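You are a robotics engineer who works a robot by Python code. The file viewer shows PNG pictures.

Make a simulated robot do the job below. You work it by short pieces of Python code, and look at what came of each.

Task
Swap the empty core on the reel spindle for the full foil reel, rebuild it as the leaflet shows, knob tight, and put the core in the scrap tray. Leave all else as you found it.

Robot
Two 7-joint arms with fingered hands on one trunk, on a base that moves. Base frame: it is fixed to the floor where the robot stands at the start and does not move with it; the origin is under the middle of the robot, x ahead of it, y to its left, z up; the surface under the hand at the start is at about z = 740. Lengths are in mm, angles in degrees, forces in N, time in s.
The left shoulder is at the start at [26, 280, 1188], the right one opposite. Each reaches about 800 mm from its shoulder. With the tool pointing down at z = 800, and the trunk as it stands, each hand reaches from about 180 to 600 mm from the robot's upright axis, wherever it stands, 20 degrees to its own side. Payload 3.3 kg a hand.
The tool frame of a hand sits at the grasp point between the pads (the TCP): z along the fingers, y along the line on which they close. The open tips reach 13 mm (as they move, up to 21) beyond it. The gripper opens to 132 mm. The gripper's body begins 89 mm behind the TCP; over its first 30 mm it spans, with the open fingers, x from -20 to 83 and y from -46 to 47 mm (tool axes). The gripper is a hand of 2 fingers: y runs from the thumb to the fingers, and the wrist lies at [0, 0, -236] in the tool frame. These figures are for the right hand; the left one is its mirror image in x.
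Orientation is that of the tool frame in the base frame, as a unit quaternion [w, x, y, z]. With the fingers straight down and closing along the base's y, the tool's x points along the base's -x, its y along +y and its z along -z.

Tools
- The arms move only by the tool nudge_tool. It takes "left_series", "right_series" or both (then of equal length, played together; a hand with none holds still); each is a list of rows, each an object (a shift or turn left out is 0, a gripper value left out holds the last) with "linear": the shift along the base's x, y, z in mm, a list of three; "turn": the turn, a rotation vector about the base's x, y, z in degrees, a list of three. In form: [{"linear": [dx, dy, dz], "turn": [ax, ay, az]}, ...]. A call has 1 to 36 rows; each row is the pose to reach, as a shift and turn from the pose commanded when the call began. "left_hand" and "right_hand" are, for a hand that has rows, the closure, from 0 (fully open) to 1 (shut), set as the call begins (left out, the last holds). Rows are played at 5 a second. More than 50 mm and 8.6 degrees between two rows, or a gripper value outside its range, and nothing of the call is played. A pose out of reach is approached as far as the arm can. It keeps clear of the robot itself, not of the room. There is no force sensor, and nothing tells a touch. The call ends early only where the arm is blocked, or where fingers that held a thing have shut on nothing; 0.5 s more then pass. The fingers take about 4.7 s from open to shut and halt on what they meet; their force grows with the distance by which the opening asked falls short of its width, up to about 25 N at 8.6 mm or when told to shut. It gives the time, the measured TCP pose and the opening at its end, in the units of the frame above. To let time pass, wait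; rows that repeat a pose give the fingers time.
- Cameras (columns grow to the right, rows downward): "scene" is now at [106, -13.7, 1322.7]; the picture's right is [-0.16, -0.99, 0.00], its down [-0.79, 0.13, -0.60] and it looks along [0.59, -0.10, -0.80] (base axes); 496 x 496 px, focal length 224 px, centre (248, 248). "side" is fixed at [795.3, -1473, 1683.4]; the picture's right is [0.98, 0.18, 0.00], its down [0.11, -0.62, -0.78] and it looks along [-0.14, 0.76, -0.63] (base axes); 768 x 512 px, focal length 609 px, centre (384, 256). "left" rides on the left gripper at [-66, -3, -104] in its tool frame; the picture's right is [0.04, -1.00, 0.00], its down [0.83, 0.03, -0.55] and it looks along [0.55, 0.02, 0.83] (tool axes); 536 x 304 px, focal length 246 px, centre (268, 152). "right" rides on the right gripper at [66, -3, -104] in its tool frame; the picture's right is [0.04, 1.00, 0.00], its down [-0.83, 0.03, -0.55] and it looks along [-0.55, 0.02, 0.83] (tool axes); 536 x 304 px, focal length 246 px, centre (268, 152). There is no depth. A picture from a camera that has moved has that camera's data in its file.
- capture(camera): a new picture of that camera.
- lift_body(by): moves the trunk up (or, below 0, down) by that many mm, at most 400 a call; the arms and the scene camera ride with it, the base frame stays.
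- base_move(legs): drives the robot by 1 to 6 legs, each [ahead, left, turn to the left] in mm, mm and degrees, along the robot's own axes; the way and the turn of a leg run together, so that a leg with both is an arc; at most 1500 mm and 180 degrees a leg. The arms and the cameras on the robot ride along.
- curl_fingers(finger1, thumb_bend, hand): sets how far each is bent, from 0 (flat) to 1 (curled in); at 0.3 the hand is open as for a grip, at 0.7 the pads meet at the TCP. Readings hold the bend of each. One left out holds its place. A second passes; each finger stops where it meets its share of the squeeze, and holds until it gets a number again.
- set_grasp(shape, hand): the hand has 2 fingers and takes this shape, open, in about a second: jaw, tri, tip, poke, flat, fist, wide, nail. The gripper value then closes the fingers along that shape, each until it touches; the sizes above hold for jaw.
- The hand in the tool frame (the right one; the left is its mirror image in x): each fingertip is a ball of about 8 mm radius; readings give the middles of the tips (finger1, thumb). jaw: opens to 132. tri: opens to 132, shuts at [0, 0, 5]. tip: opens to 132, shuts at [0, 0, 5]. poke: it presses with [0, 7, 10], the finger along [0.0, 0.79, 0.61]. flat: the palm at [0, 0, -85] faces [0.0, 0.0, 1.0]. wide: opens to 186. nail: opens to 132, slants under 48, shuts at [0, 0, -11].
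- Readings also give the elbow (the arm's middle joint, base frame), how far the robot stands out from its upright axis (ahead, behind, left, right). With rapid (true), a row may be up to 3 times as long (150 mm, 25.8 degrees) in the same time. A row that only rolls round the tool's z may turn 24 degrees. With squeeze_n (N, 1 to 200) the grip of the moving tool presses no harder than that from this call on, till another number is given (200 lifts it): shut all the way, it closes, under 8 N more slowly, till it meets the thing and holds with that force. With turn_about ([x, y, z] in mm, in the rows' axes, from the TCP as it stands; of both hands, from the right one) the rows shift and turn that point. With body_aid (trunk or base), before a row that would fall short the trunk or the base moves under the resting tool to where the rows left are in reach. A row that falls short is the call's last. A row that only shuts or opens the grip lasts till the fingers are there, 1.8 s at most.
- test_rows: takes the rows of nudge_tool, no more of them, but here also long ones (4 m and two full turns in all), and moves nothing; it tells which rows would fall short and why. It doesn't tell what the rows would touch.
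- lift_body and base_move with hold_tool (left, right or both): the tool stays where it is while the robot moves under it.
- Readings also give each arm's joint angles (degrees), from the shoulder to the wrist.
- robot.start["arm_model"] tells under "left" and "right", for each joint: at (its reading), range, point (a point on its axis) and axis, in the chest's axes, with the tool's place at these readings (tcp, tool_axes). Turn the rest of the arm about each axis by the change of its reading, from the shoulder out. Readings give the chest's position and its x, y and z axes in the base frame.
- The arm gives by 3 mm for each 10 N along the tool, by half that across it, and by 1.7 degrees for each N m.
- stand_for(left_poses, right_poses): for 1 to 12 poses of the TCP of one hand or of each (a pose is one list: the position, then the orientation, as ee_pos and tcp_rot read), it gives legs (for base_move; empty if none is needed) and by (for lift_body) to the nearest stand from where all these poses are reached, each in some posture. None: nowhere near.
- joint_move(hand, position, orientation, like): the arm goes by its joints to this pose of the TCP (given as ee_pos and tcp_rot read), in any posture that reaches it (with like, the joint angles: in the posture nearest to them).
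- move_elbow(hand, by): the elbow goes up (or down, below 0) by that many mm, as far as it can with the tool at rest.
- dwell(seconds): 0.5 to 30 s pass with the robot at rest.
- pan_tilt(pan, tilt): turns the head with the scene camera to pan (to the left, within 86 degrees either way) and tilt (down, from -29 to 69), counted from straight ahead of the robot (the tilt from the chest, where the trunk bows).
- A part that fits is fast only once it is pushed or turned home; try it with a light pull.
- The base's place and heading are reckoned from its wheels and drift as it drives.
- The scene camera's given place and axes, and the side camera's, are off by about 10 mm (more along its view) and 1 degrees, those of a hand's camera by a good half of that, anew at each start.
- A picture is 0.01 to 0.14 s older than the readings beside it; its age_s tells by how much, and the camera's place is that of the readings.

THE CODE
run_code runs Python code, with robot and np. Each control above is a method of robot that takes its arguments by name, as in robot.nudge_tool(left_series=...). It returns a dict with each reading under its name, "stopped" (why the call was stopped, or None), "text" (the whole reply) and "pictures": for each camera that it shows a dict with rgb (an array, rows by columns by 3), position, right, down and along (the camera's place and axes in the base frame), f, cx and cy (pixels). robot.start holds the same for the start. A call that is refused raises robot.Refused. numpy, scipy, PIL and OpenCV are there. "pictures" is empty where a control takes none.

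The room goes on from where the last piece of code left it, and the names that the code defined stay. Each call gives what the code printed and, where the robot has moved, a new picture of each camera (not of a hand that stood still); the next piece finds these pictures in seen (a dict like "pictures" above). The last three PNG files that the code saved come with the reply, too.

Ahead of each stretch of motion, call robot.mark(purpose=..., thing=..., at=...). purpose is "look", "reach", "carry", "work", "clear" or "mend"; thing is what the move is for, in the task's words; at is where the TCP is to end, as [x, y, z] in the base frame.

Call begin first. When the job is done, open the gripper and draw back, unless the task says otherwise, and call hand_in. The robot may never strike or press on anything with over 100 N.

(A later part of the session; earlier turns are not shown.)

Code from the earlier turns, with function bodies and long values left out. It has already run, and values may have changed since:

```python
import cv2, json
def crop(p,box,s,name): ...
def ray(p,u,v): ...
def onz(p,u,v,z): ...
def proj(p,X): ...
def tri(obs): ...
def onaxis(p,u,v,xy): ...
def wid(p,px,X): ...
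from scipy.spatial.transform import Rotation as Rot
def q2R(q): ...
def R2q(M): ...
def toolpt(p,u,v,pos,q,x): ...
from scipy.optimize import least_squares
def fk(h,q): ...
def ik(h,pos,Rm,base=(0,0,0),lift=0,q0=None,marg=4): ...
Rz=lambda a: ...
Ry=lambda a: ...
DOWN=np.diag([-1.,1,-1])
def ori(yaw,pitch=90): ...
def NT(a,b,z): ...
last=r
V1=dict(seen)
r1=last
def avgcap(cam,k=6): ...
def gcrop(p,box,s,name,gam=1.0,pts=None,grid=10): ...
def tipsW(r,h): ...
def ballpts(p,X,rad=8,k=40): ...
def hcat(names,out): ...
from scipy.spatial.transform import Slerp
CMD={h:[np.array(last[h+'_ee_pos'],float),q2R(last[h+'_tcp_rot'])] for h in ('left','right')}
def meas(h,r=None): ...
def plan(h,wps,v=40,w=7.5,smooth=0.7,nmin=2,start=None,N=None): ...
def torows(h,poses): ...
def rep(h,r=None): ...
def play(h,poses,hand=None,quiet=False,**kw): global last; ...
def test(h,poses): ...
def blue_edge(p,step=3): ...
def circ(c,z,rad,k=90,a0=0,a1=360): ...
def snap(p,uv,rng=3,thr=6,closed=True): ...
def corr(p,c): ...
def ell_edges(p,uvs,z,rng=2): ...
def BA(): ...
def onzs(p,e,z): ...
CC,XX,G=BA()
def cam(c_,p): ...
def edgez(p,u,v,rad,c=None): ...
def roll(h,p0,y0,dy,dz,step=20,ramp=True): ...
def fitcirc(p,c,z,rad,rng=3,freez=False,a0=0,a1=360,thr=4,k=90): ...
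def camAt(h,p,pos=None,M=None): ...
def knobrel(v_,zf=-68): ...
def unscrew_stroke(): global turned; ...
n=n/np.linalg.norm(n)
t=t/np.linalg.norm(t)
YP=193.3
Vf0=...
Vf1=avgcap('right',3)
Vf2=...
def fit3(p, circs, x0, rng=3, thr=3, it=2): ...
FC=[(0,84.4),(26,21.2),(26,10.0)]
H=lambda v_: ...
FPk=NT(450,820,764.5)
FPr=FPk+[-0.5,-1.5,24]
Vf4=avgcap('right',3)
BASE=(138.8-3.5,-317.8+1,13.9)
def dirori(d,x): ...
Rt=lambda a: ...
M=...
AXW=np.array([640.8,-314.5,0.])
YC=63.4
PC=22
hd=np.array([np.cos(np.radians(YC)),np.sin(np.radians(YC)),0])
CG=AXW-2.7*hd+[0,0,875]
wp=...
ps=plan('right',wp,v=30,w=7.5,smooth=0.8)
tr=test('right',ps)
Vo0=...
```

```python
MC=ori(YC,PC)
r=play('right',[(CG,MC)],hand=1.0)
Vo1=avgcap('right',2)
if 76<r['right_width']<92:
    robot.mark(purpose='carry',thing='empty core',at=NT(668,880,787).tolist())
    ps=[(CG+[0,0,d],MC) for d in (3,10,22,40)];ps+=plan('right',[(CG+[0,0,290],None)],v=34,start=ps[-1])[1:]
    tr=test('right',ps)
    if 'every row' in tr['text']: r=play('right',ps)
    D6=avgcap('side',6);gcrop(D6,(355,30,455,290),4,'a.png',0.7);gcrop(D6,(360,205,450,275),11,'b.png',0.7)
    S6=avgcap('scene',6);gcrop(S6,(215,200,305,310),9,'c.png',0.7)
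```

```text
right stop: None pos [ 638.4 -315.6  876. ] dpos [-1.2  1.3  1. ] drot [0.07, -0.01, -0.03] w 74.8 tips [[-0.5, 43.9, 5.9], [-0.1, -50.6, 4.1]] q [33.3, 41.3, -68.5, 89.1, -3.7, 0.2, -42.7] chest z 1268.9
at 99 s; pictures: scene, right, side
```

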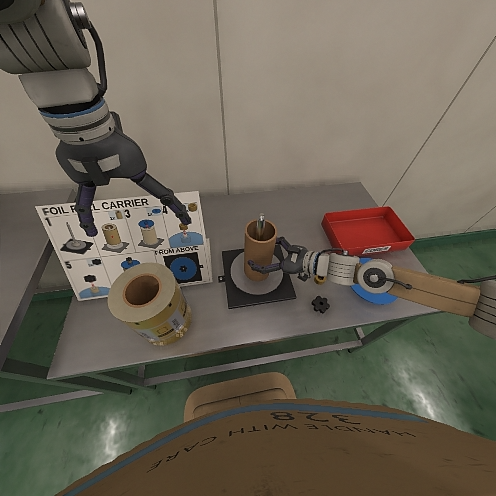

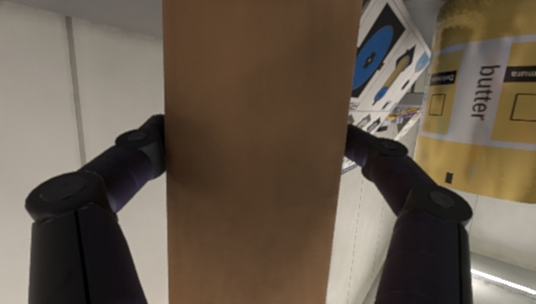

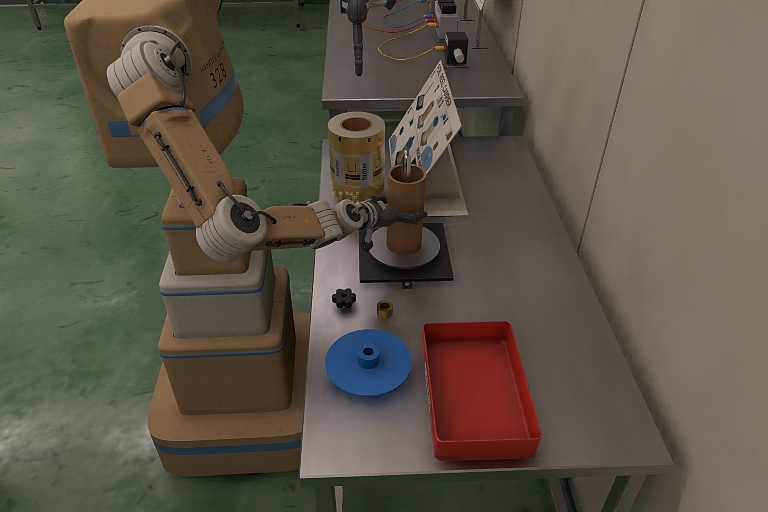

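```python
S6=avgcap('scene',6);D6=avgcap('side',6)
def cylfit(p,x0,rad,zs,rng=8):
    # vertical-ish cylinder: x=(cx,cy,dx/dz,dy/dz) about z0=mean(zs); radius fixed
    z0=np.mean(zs);x=np.array(x0,float)
    for it in range(2):
        ax=np.array([x[2],x[3],1.]);ax/=np.linalg.norm(ax);c=np.array([x[0],x[1],z0]);w=p['position']-c;w-=ax*(w@ax);d=np.linalg.norm(w);w/=d;s=np.cross(ax,w)
        E=[]
        for sg in (1,-1):
            o=rad*(w*rad/d+sg*s*np.sqrt(1-(rad/d)**2));E.append(snap(p,proj(p,c+o+np.outer(np.array(zs)-z0,ax)),rng if it==0 else 3,4))
        E=np.concatenate([e for e in E if len(e)]);Dr=np.array([ray(p,u,v)[1] for u,v in E])
        def f(x):
            m=np.cross(Dr,[x[2],x[3],1.]);m/=np.linalg.norm(m,axis=1)[:,None];return abs(m@(np.array([x[0],x[1],z0])-p['position']))-rad
        s_=least_squares(f,x,loss='cauchy',f_scale=.3);x=s_.x
    return x[:2],np.degrees(x[2:]),len(E),round(float(np.median(abs(s_.fun))),2)
T=tipsW(last,'right');print(T,T.mean(0))
for v_ in (Vo0,Vo1):
    for rad in (41,42):
        f=cylfit(camAt('right',v_,*meas('right')),[641,-314,0,0],rad,np.linspace(820,930,40));print(rad,f,(f[0]-T.mean(0)[:2])@hd[:2])
print(fitcirc(cam('scene',S6),AXW,969,42,1.5),fitcirc(cam('left',V1['left']),G[2:4],940.1,42,2))
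gcrop(S6,(225,200,325,300),9,'a.png',0.7)
```

```text
[[ 601.7 -290.9  874.3]
 [ 685.4 -334.8  874.5]] [ 643.5 -312.9  874.4]
41 (array([ 637.8, -320. ]), array([0. , 0.5]), 75, 0.01) -8.963762583072402
42 (array([ 639.1, -317.5]), array([0. , 0.4]), 78, 0.07) -6.144923575277183
41 (array([ 641. , -316.3]), array([ 5.5, 37. ]), 45, 0.1) -4.229965222431785
42 (array([ 642. , -316.8]), array([ 0.8, -0. ]), 77, 0.09) -4.220154337117622
([640.28, -314.45, 38.9], 60, 0.54) ([469.33, -48.06, 43.0], 90, 0.13)
at 99 s; pictures: a.png
```

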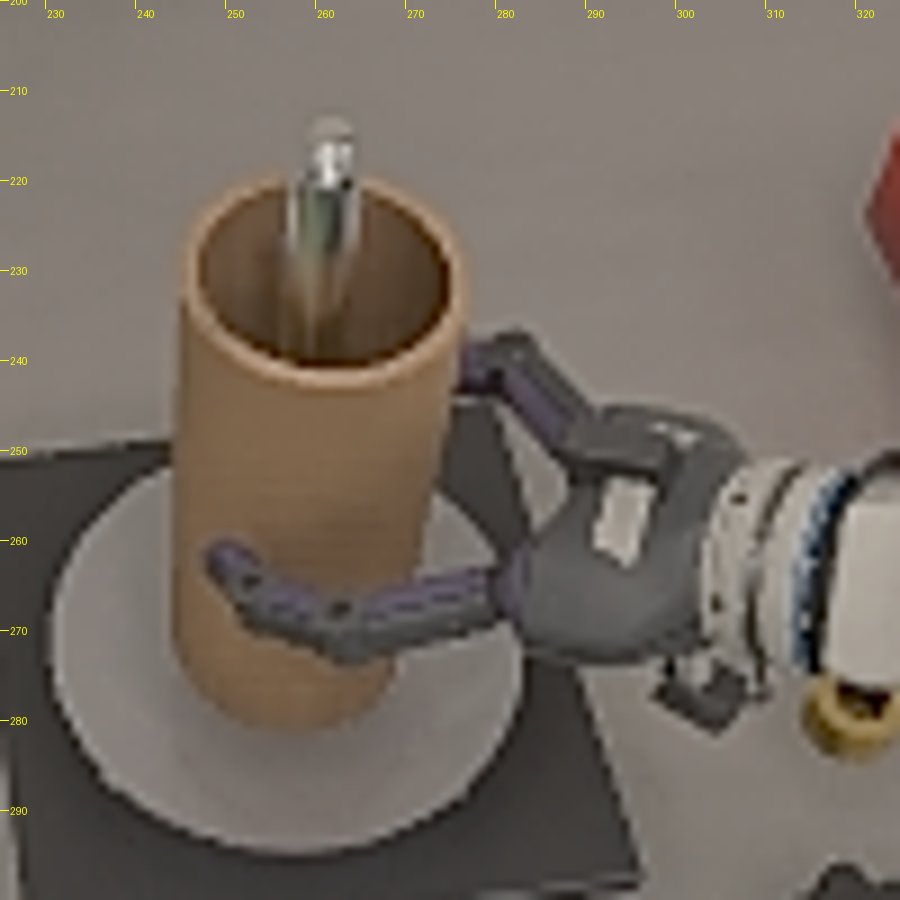

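```python
robot.mark(purpose='carry',thing='empty core',at=NT(668,880,787).tolist())
CG2=CG+2.5*MC[:,1]
ps=[(CG2+[0,0,d],MC) for d in (3,10,22,40)];ps+=plan('right',[(CG2+[0,0,290],None)],v=34,start=ps[-1])[1:]
tr=test('right',ps)
if 'every row' in tr['text']: r=play('right',ps)
Vo2=avgcap('right',2);print(tipsW(last,'right').mean(0),cylfit(camAt('right',Vo2,*meas('right')),[640,-316,0,0],42,290+np.linspace(820,930,40)))
D6=avgcap('side',6);gcrop(D6,(355,0,455,290),4,'a.png',0.7);gcrop(D6,(360,205,450,275),11,'b.png',0.7)
S6=avgcap('scene',6);gcrop(S6,(215,200,305,310),9,'c.png',0.7)
```

```text
every row is in reach
right fingertips at the last pose, as now bent (base frame): [[601.0, -292.0, 1163.0], [685.0, -335.0, 1163.0]]
right stop: None pos [ 638.4 -315.9 1164.5] dpos [ 1.  -0.1 -0.5] drot [0.07, -0.01, -0.03] w 73.3 tips [[-0.1, 41.4, 4.5], [-0.1, -50.6, 4.1]] q [68.8, 53.2, -54.7, 122.1, -43.7, -15.2, 4.0] chest z 1266.1
[ 644.3 -314.4 1163. ] (array([ 642.8, -315.3]), array([ 0.4, -0.2]), 77, 0.09)
at 102 s; pictures: scene, right, side, a.png, b.png, c.png
```

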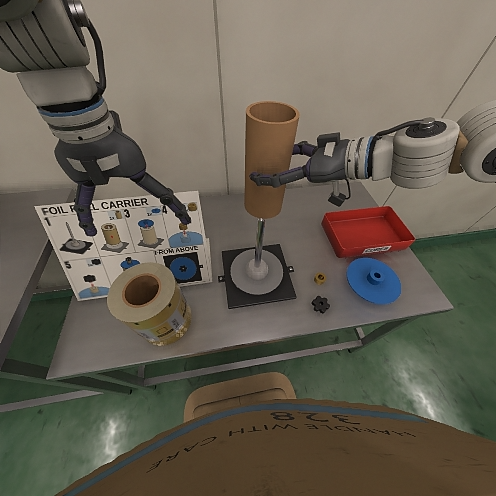

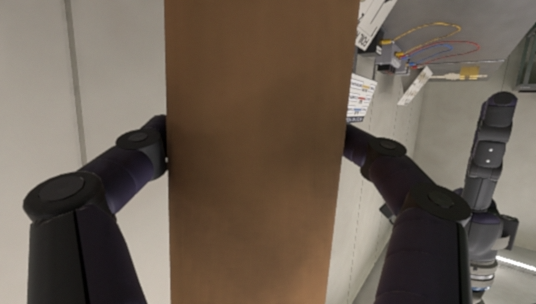

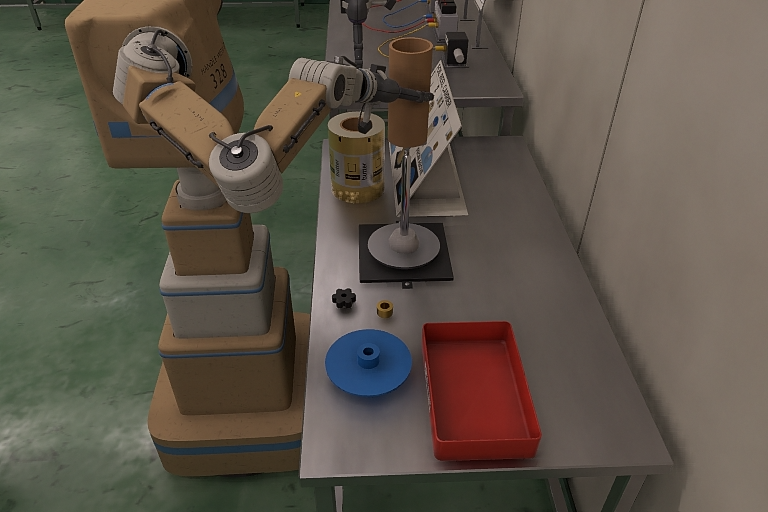

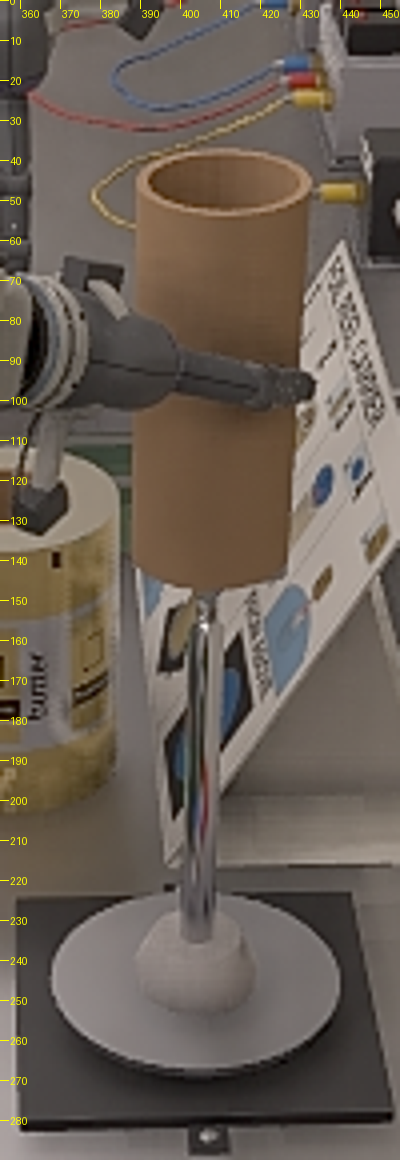

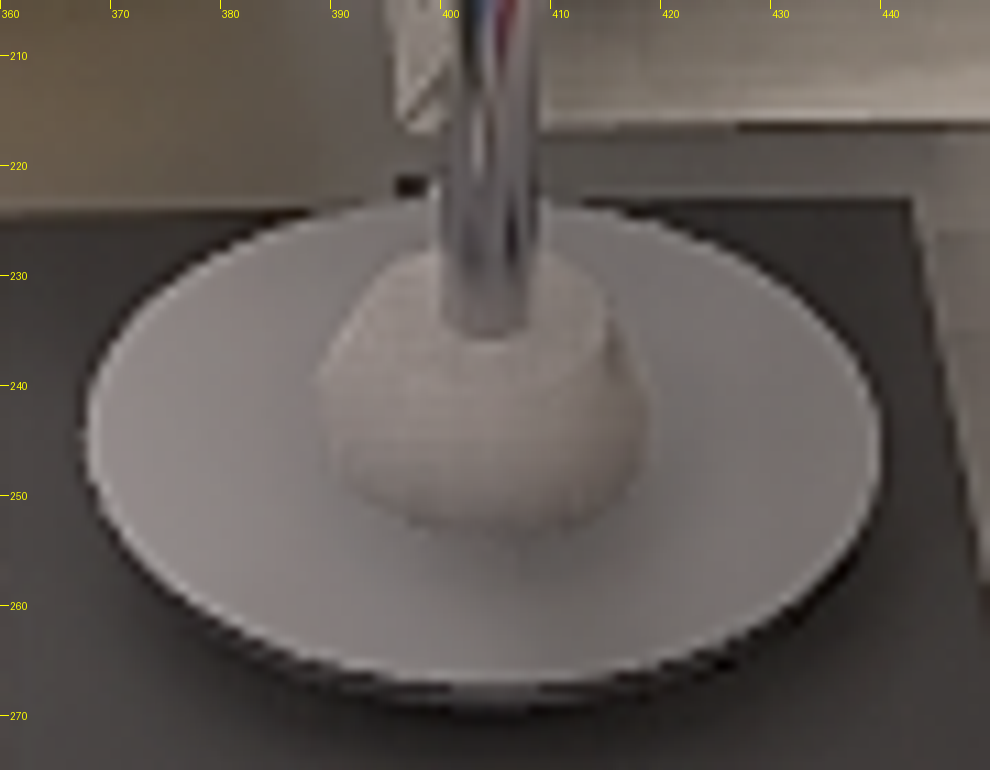

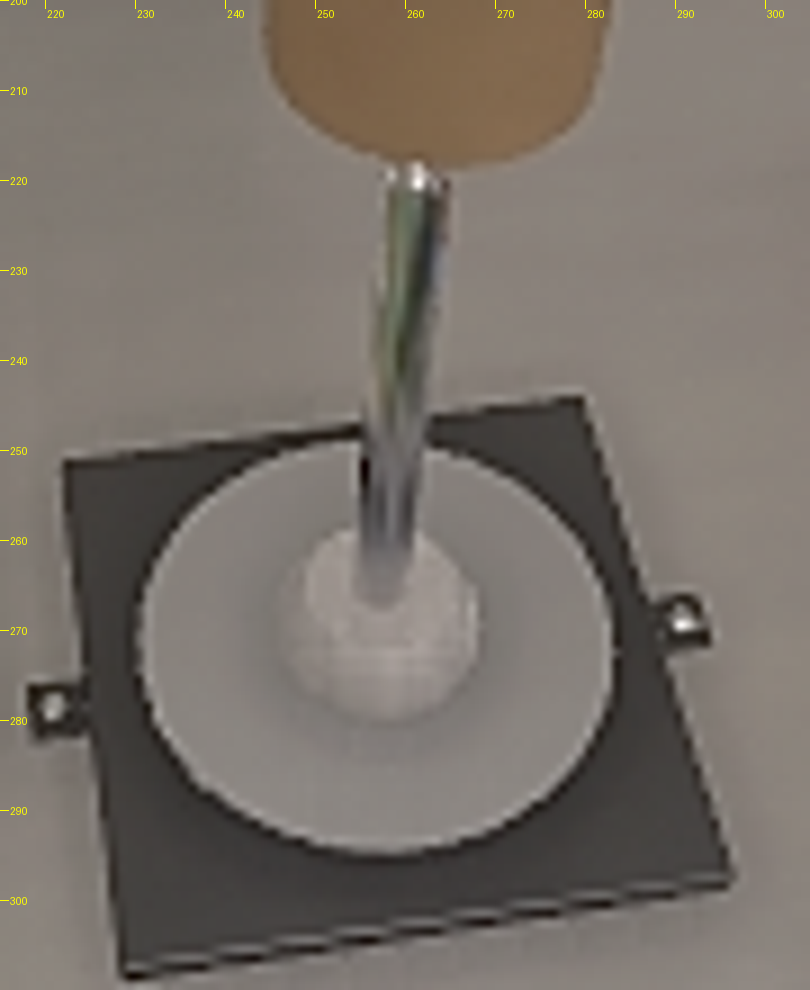

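```python
crel=MC.T@(np.array([642.3,-315.5,1159])-CMD['right'][0]);print(crel)
MT=Rt(30)@ori(103.4,90+PC)
TP=NT(669,882,785.5)-MT@crel;print(TP,MT@MC.T@np.array([0,0,1]))
sl=Slerp([0,1],Rot.from_matrix([MC,MT]));SM=lambda a:sl(a).as_matrix()
p0=CMD['right'][0]
ps=plan('right',[(p0+t*95+n*15,SM(0.12)),(NT(640,800,1050),SM(0.72)),(TP+[0,0,150],SM(0.98)),(TP+[0,0,116],MT)],v=36,w=7.5,smooth=1.0);print(len(ps))
tr=test('right',ps)
if 'every row' in tr['text']:
    r=play('right',ps)
    D7=avgcap('side',4);S7=avgcap('scene',4)
    def corepts(pos,M):
        A=M@MC.T;return pos+M@crel+np.r_[circ([0,0],100,42,30),circ([0,0],-100,42,30)]@A.T
    cp=corepts(*meas('right'))
    gcrop(D7,(380,230,560,470),4,'a.png',0.7,proj(cam('side',D7),cp));gcrop(S7,(300,150,470,290),6,'b.png',0.7,proj(cam('scene',S7),cp))
```

```text
[ 4.6 -4.3  4.5]
[ 849.1 -698.1  785.5] [-0.2  1.   0. ]
18
every row is in reach
right fingertips at the last pose, as now bent (base frame): [[817.0, -708.0, 877.0], [895.0, -689.0, 923.0]]
right stop: None pos [ 850.4 -699.6  899.5] dpos [ 1.3 -1.5 -2. ] drot [-0.09, -0.09, -0.02] w 73.4 tips [[-0.1, 41.4, 4.5], [-0.1, -50.6, 4.1]] q [77.6, 38.2, -94.6, 43.0, -46.4, -23.2, -83.3] chest z 1267.0
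at 106 s; pictures: scene, right, side, a.png, b.png
```

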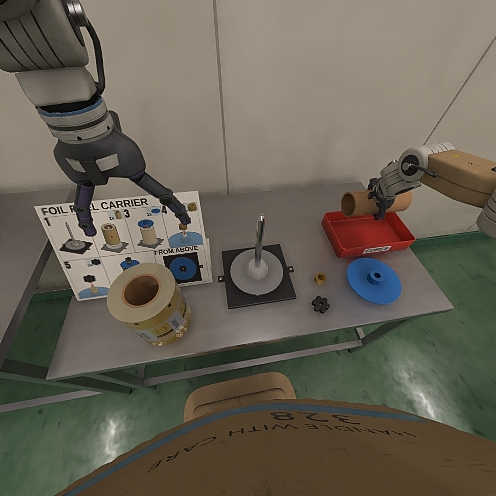

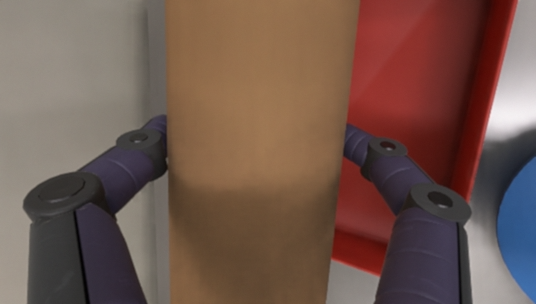

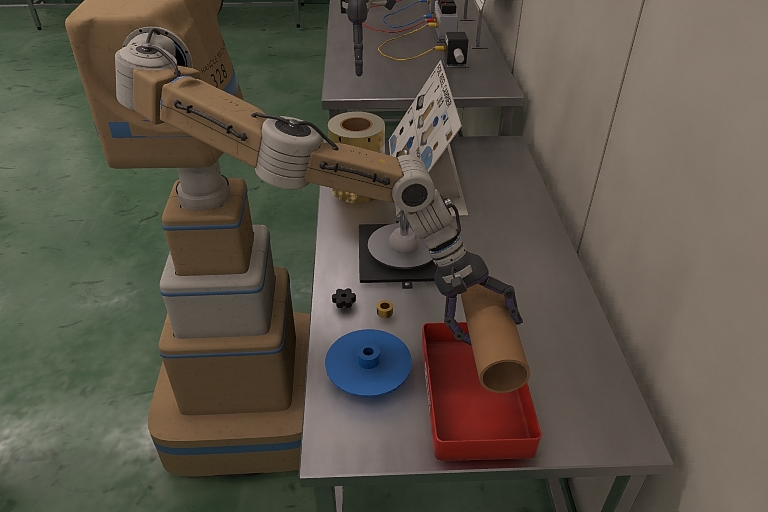

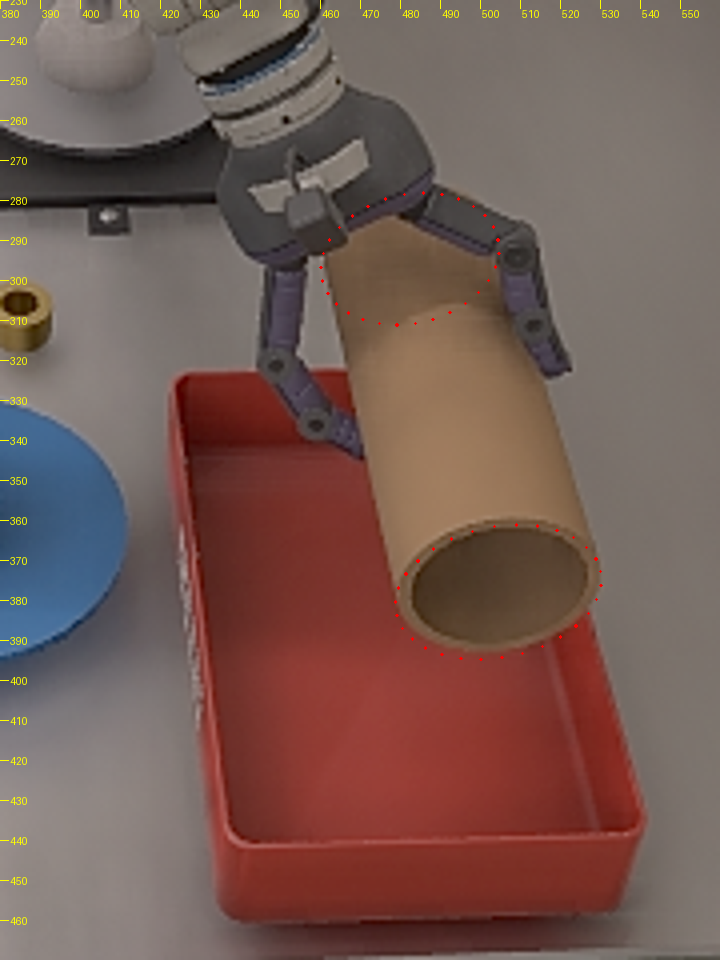

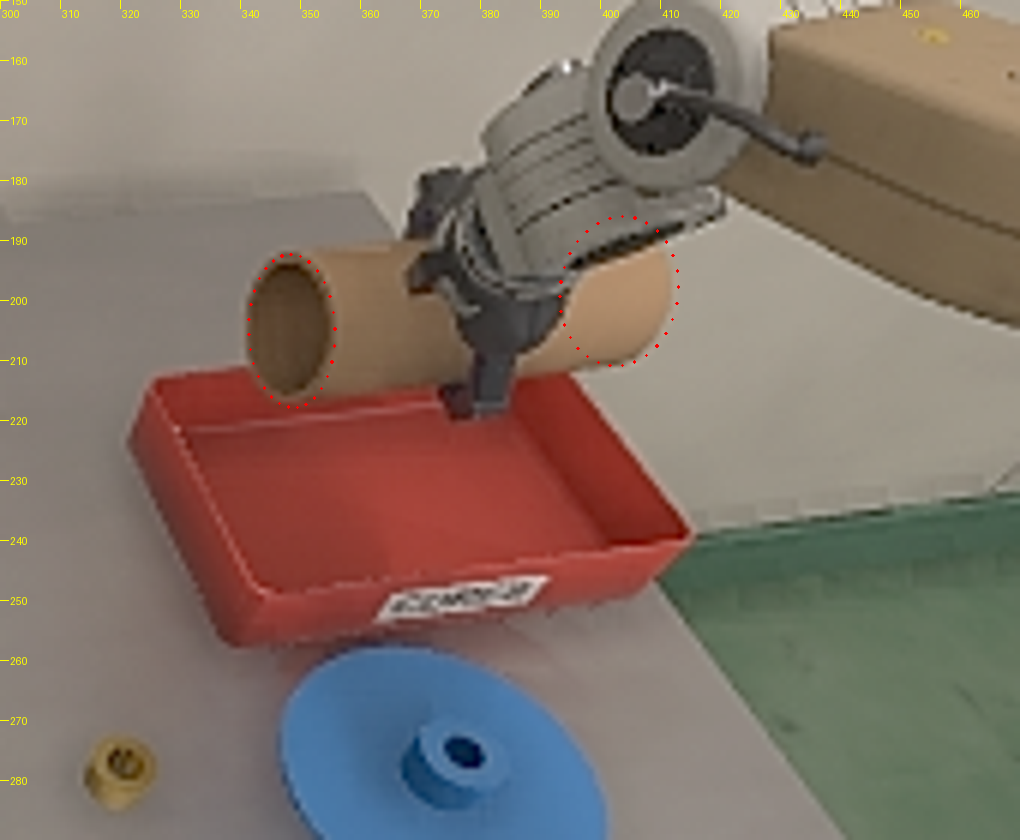

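```python
def sync(h):
    p,M=meas(h);CMD[h][0]=p
z0=last['chest position'][2]
r=robot.lift_body(by=-107);last=r;print(r['stopped'],r['chest position'],r['chest axes'],r['left_ee_pos'])
CMD['right'][0]=CMD['right'][0]+[0,0,-107];rep('right')
pm=meas('right')[0];sync('right')
if not r['stopped'] and np.linalg.norm(pm[:2]-TP[:2])<10:
    dz=TP[2]-1-pm[2];print(dz)
    r=play('right',[(pm+[0,0,dz*a],MT) for a in (0.45,0.8,1)])
D7=avgcap('side',4);cp=corepts(*meas('right'))
gcrop(D7,(400,280,560,470),5,'a.png',0.7,proj(cam('side',D7),cp))
```

```text
None [150.6, -314.5, 1161.6] [[0.9705, 0.2376, -0.04], [-0.2378, 0.9713, 0.0016], [0.0392, 0.0079, 0.9992]] [491.7, -108.1, 1036.6]
right stop: None pos [ 849.4 -697.9  795. ] dpos [0.3 0.2 0.5] drot [-0.06, -0.08, -0.1] w 73.3 tips [[-0.1, 41.4, 4.5], [-0.1, -50.6, 4.1]] q [76.9, 40.6, -88.6, 46.8, -47.4, -27.4, -85.5] chest z 1161.6
-10.49835103736632
right stop: None pos [ 848.7 -698.   782.9] dpos [-0.7 -0.1 -1.6] drot [-0.08, -0.24, 0.01] w 72.9 tips [[-0.7, 40.5, 5.0], [-0.1, -50.6, 4.1]] q [75.8, 39.7, -89.0, 44.9, -45.6, -26.6, -86.2] chest z 1161.6
at 109 s; pictures: scene, right, left, side, a.png
```

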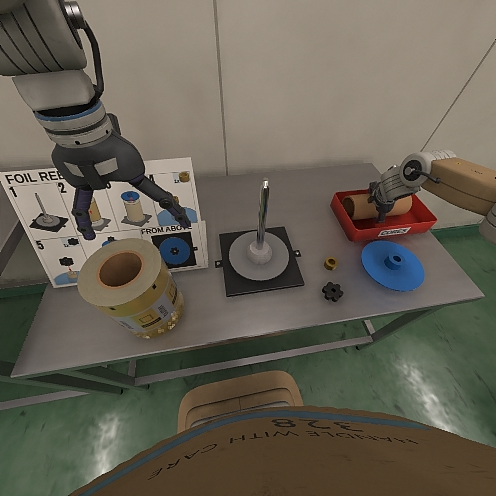

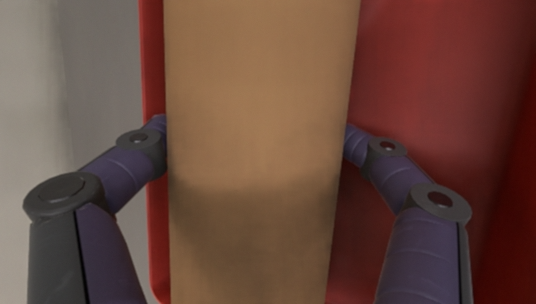

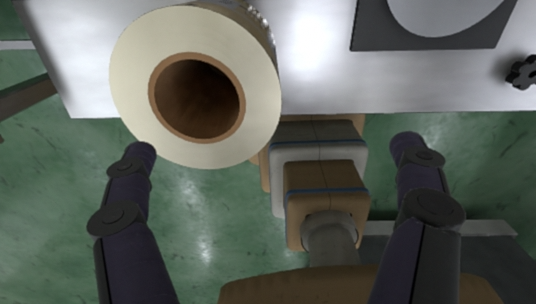

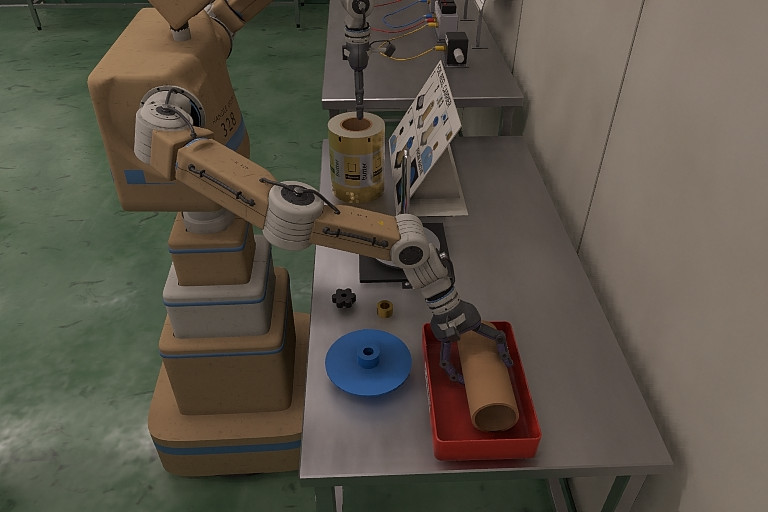

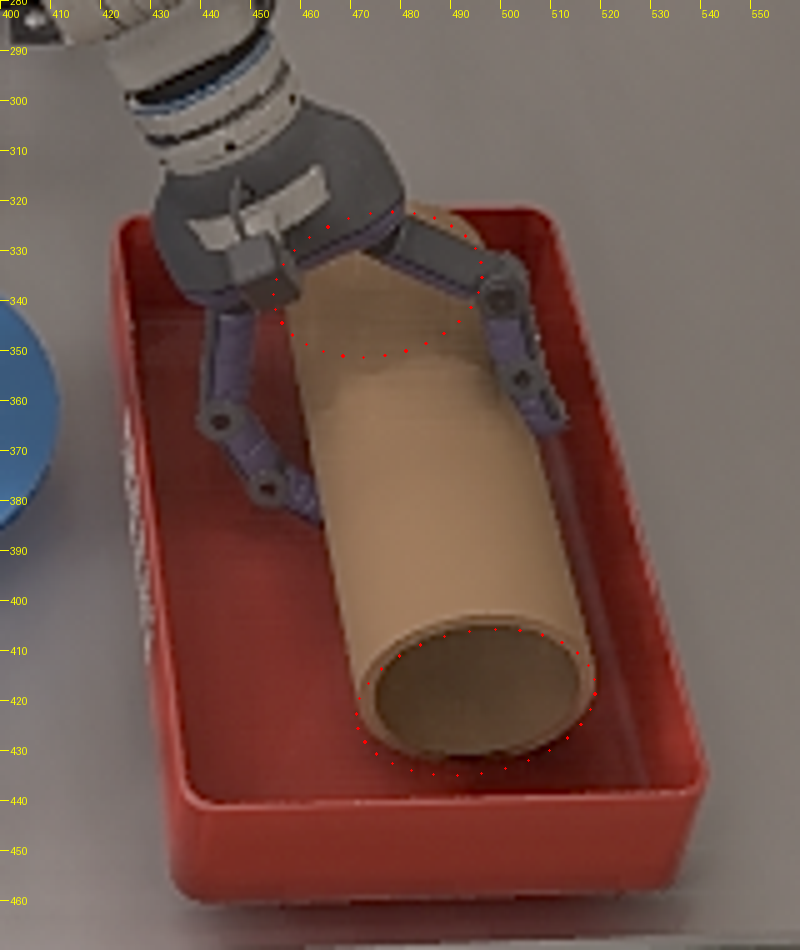

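```python
VL2=avgcap('left',3);rL2=last;SL2=avgcap('scene',3)
p0=CMD['right'][0].copy()
r=play('right',[(p0+[0,0,-3],MT),(p0+[0,0,-5],MT)])
D8=avgcap('side',4)
gcrop(D7,(440,370,540,450),5.5,'/tmp/t0.jpg',0.6);gcrop(D8,(440,370,540,450),5.5,'/tmp/t1.jpg',0.6);hcat(['/tmp/t0.jpg','/tmp/t1.jpg'],'a.png')
def shift(a,b,box):
    A=cv2.cvtColor(a['rgb'],cv2.COLOR_RGB2GRAY).astype(np.float32)[box[1]:box[3],box[0]:box[2]];B=cv2.cvtColor(b['rgb'],cv2.COLOR_RGB2GRAY).astype(np.float32)[box[1]:box[3],box[0]:box[2]]
    _,W=cv2.findTransformECC(A,B,np.eye(2,3,dtype=np.float32),cv2.MOTION_TRANSLATION,(3,100,1e-6),None,3);return np.round(W[:,2],2).tolist()
print(shift(D7,D8,(470,398,520,436)))
```

```text
right stop: None pos [ 850.1 -698.1  782.7] dpos [ 0.7 -0.2  3.2] drot [-0.16, -0.17, -0.03] w 70.2 tips [[-0.3, 38.2, 4.2], [0.1, -52.2, 4.7]] q [75.4, 39.4, -89.2, 44.4, -45.0, -26.5, -86.4] chest z 1160.2
[-0.009999999776482582, 0.10000000149011612]
at 110 s; pictures: scene, side, a.png
```

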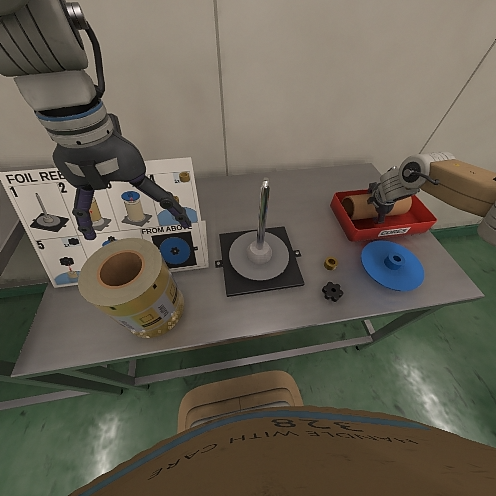

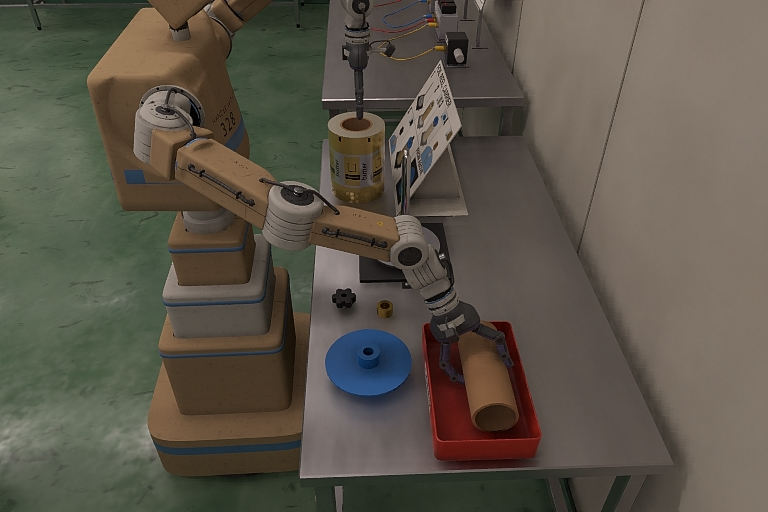

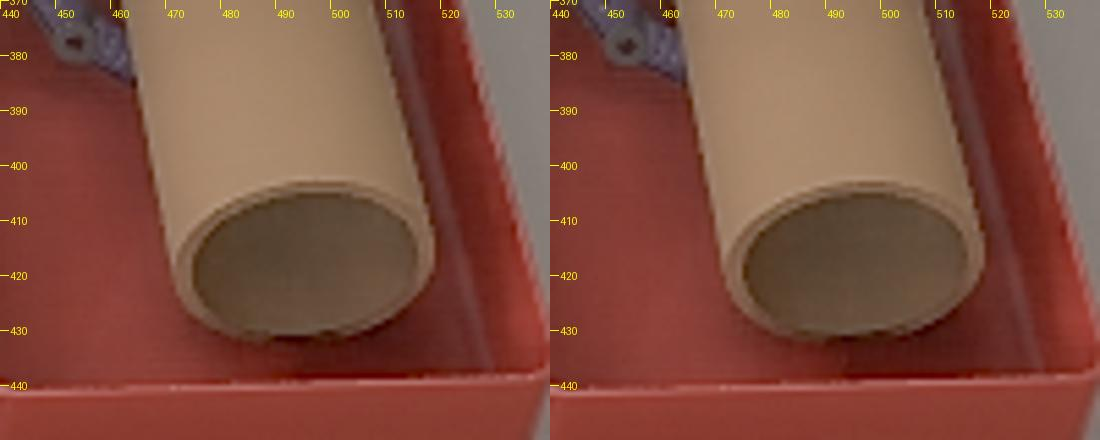

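```python
robot.mark(purpose='clear',thing='empty core',at=(p0+[0,0,107]).tolist())
r=play('right',[(p0+[0,0,0.5],MT)])
r=play('right',[(p0+[0,0,0.5],MT)],hand=0.19)
if r['right_width']>100:
    r=robot.lift_body(by=107);last=r;CMD['right'][0]=CMD['right'][0]+[0,0,107];rep('right');rep('left')
for v_,r_ in ((V1['left'],r1),(VL2,rL2)):
    print(fit3(camAt('left',v_,*meas('left',r_)),[(0,74.9),(0,37.6),(0,43)],[469,-48,940,0,0],5))
```

```text
right stop: None pos [ 848.5 -698.   784.8] dpos [-0.9 -0.1 -0.2] drot [0.01, 0.01, -0.09] w 70.8 tips [[-0.9, 38.9, 4.3], [0.1, -52.2, 4.7]] q [75.8, 39.8, -89.0, 45.2, -45.8, -26.8, -86.0] chest z 1160.6
right stop: None pos [ 849.1 -696.8  788. ] dpos [-0.3  1.1  3. ] drot [-0.01, -0.16, 0.02] w 103.6 tips [[-0.2, 58.8, 5.9], [0.2, -61.7, 5.2]] q [76.1, 39.5, -88.9, 44.6, -46.1, -26.5, -86.3] chest z 1160.9
right stop: None pos [ 850.1 -698.1  891.2] dpos [ 0.7 -0.2 -0.8] drot [-0.03, 0.03, 0.06] w 107.6 tips [[0.6, 62.7, 4.8], [0.2, -61.7, 5.2]] q [73.8, 38.1, -86.8, 41.4, -45.3, -26.5, -89.0] chest z 1266.6
left stop: None pos [ 492.8 -109.7 1142.6] dpos [ 0.8 -0.4 -0.5] drot [0.0, 0.0, 0.0] w 131.6 tips [[-0.7, 74.2, 4.1], [-0.7, -75.6, 5.5]] q [127.8, 6.7, -105.4, 84.6, -83.7, 37.5, -105.1] chest z 1266.6
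([469.13, -47.92, 939.43, -0.46, 0.7], [105, 120, 120], 0.08)
([469.24, -49.42, 939.98, -0.18, 0.25], [116, 120, 120], 0.12)
at 114 s; pictures: scene, right, left, side
```

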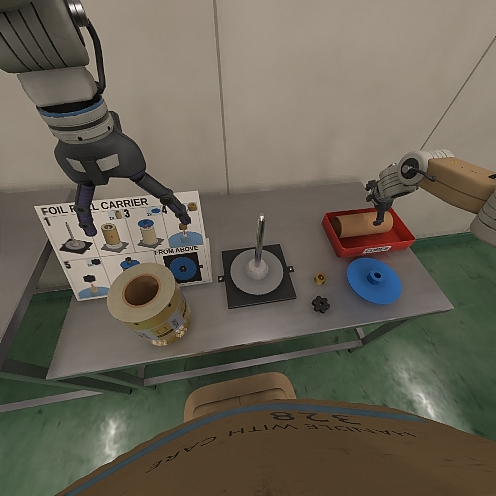

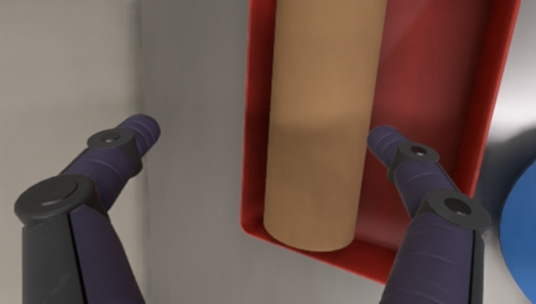

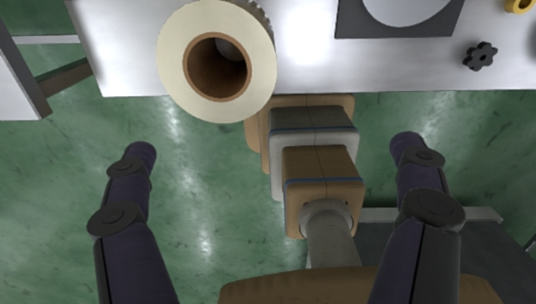

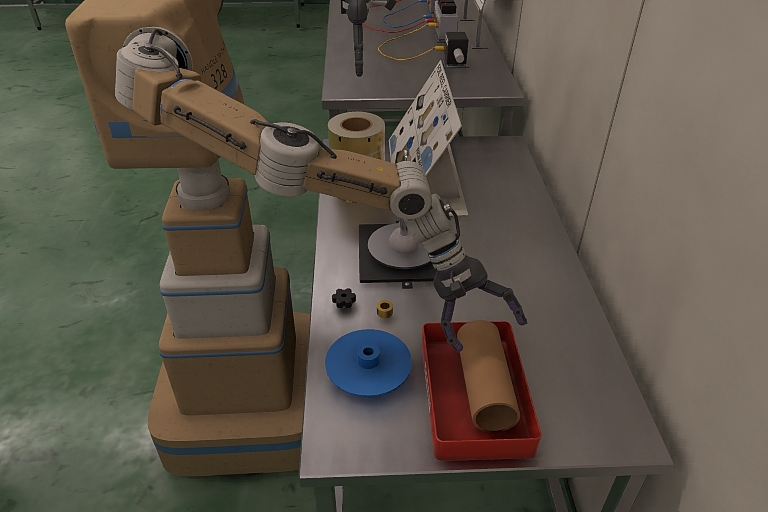

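```python
RC=np.array([469.2,-48.6,0.])
YL=13.4-38
hl=np.array([np.cos(np.radians(YL)),np.sin(np.radians(YL)),0])
RG=RC+[0,0,895]
robot.mark(purpose='reach',thing='full foil reel',at=RG.tolist())
r=robot.set_grasp(shape='wide',hand='left');last=r;rep('left')
def oriL(yaw,pitch,roll=180): return ori(yaw,pitch)@Rz(roll)
# tool roll: negative about tool z = anticlockwise from above
wp=[(RG-hl*10+[0,0,215],oriL(4,72,-50)),(RG-hl*65+[0,0,150],oriL(-8,47,-105)),(RG-hl*90+[0,0,75],oriL(-19,20,-155)),(RG-hl*75+[0,0,15],oriL(YL,2,-180)),(RG-hl*35,oriL(YL,0,-180))]
ps=plan('left',wp,v=30,w=7.8,smooth=0.8);print(len(ps))
tr=test('left',ps)
SW=avgcap('scene',4);LW=avgcap('left',3)
gcrop(SW,(30,120,230,260),5.5,'a.png',0.7);gcrop(LW,(0,0,536,304),2,'b.png',0.8,grid=20)
```

```text
left stop: None pos [ 491.4 -109.6 1144.1] dpos [-0.6 -0.3  1. ] drot [0.0, 0.0, 0.0] w 185.2 tips [[0.0, 101.2, -11.7], [0.2, -101.4, -14.9]] q [127.9, 6.7, -105.4, 84.7, -83.7, 37.6, -105.1] chest z 1266.7
27
left hand would fall short: row 11, 12, 13, 14, 15, 16, 17, 18, 19, 20, 21, 22, 23 (row 11: joint 4 at its end (1 is at the shoulder); short by 14.0 mm and 8.0 degrees; another posture of the arm reaches the last pose; with body_aid the robot looks for a place from which the rows are in reach)
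left fingertips at the last pose, as now bent (base frame): [[383.0, -121.0, 896.0], [464.0, 65.0, 896.0]]
at 115 s; pictures: scene, left, side, a.png, b.png
```

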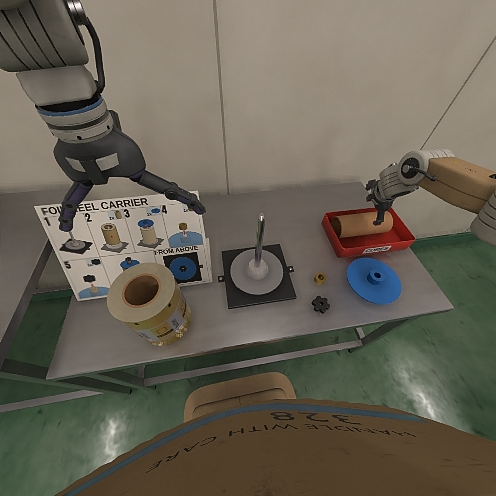

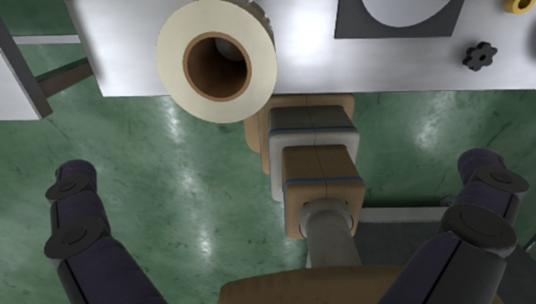

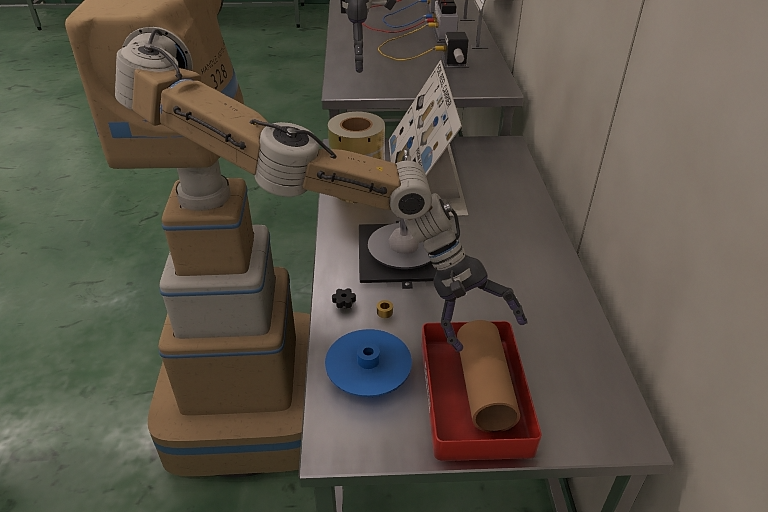

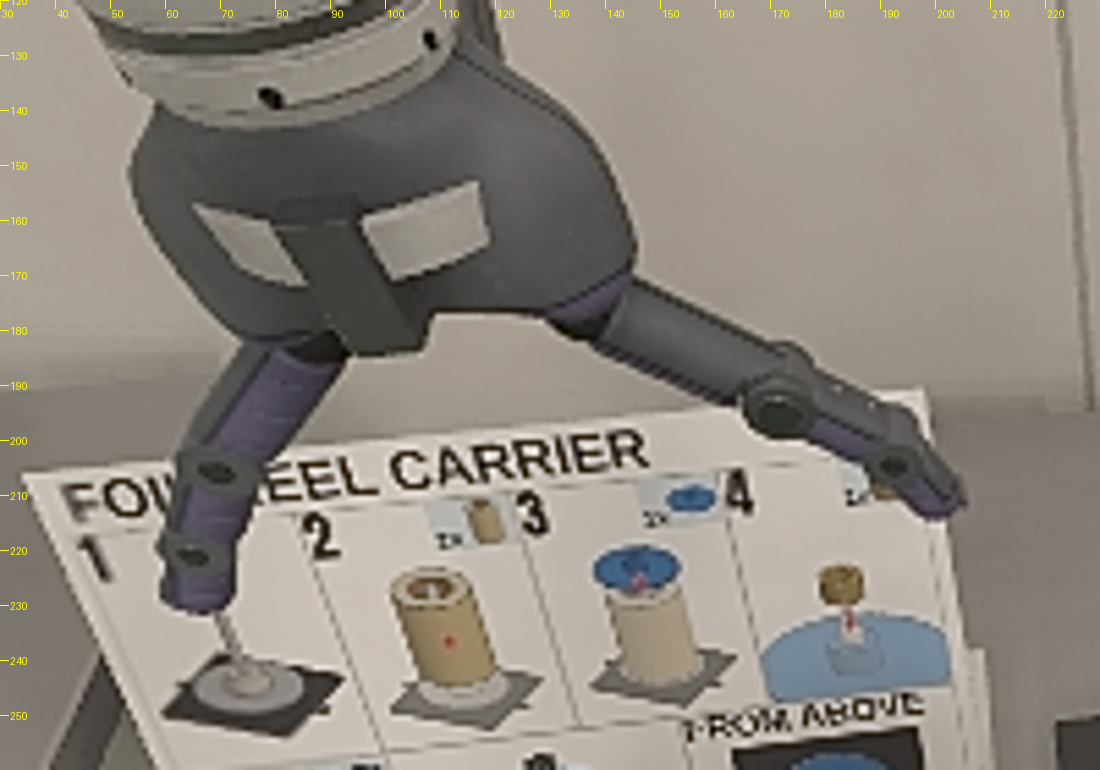

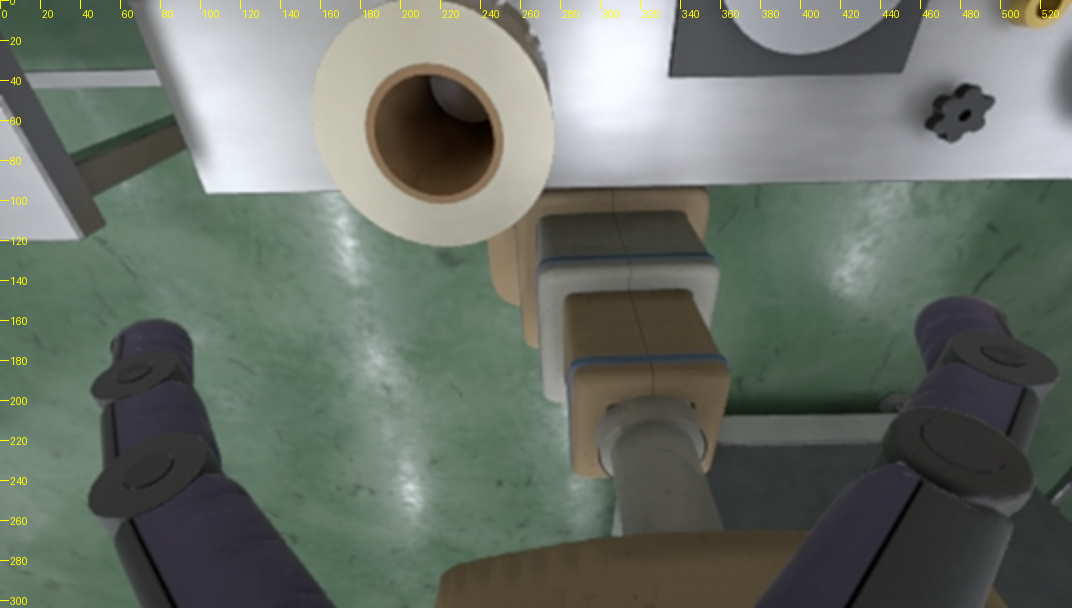

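```python
def joint(ps_,uvs,uvh,r_):
    pos,q=r_['left_ee_pos'],r_['left_tcp_rot'];ph=camAt('left',LW,*meas('left',r_))
    f=lambda a:(toolpt(cam('scene',ps_),*uvs,pos,q,a[0])-toolpt(ph,*uvh,pos,q,-a[0]))[1:]
    s=least_squares(f,[11.]);return s.x,toolpt(ph,*uvh,pos,q,-s.x[0])[1:],s.fun
for a,b in [((68.5,205.7),(75,234)),((64.5,221),(67,186)),((171,194.5),(480,221)),((192.5,204.7),(502,177.5))]: print('wide',*joint(SW,a,b,last))
for a,b in [((80.8,210),(113,216)),((85,225.7),(124,166.5)),((166.5,200),(433,205)),((181.3,214.8),(424.5,155))]: print('jaw',*joint(V1['scene'],a,b,r1))
for uv in [(84,184),(141,177),(118,176.5),(133,172)]: print(toolpt(cam('scene',SW),*uv,last['left_ee_pos'],last['left_tcp_rot'],0))
ph=camAt('left',LW,*meas('left'))
for uv in [(167,303),(118,242),(108,225),(98,195),(378,303),(440,238),(447,203),(461,184)]: print('inner',toolpt(ph,*uv,last['left_ee_pos'],last['left_tcp_rot'],0))
```

```text
wide [14.] [ 63.  -59.2] [-0. -2.]
wide [11.5] [ 85.  -32.7] [ 0.3 -0.5]
wide [10.4] [-68.7 -55.5] [-0.  -3.1]
wide [9.1] [-94.  -32.9] [-0.2 -1.3]
jaw [18.5] [ 50.5 -56.2] [ 0.2 -0.5]
jaw [13.] [ 65.5 -22.3] [-0.3  0.2]
jaw [8.8] [-58.9 -46.4] [-0.3 -3.2]
jaw [8.7] [-72.4 -15. ] [-0.7 -2. ]
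[  0.   35.8 -81.9]
[  0.  -36.2 -84. ]
[  0.   -8.9 -88. ]
[  0.  -29.2 -92.5]
inner [  0.   32.  -74.1]
inner [  0.   58.  -52.2]
inner [  0.   66.2 -44. ]
inner [  0.   80.6 -26.3]
inner [  0.  -30.1 -75.3]
inner [  0.  -60.1 -54.1]
inner [  0.  -72.6 -37.4]
inner [  0.  -85.6 -26.2]
at 115 s; pictures: none, as the robot has not moved
```

```python
def lpath(YL):
    hl=np.array([np.cos(np.radians(YL)),np.sin(np.radians(YL)),0]);RG=RC+[0,0,908]-hl*9
    ML=oriL(YL,0,-180);r0=YL-13.9
    O=lambda a,pit:oriL(YL,pit,r0+(-180-r0)*a)
    wp=[(RG+hl*10+[0,0,175],O(.33,66)),(RG-hl*50+[0,0,105],O(.66,38)),(RG-hl*78+[0,0,45],O(.9,14)),(RG-hl*62+[0,0,8],O(1,1)),(RG-hl*22,ML)]
    return hl,RG,ML,plan('left',wp,v=30,w=7.8,smooth=0.8)
for YL in (13.4-50,13.4-60):
    hl,RG,ML,ps=lpath(YL);print(YL,len(ps));test('left',ps)
    SG=AXW-hl*9+[0,0,937]
    more=plan('left',[(RG,None),(RG+[0,0,80],None),(RG*.55+SG*.45+[0,0,300],None),(SG+[0,0,295],None),(SG,None)],v=70,start=ps[-1])
    test('left',ps[1::2]+more)
```

```text
-36.6 24
every row is in reach
left fingertips at the last pose, as now bent (base frame): [[373.0, -104.0, 909.0], [491.0, 61.0, 909.0]]
every row is in reach
left fingertips at the last pose, as now bent (base frame): [[562.0, -383.0, 938.0], [680.0, -218.0, 938.0]]
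-46.6 23
every row is in reach
left fingertips at the last pose, as now bent (base frame): [[365.0, -86.0, 909.0], [510.0, 55.0, 909.0]]
every row is in reach
left fingertips at the last pose, as now bent (base frame): [[551.0, -368.0, 938.0], [696.0, -226.0, 938.0]]
at 115 s; pictures: scene, side
```

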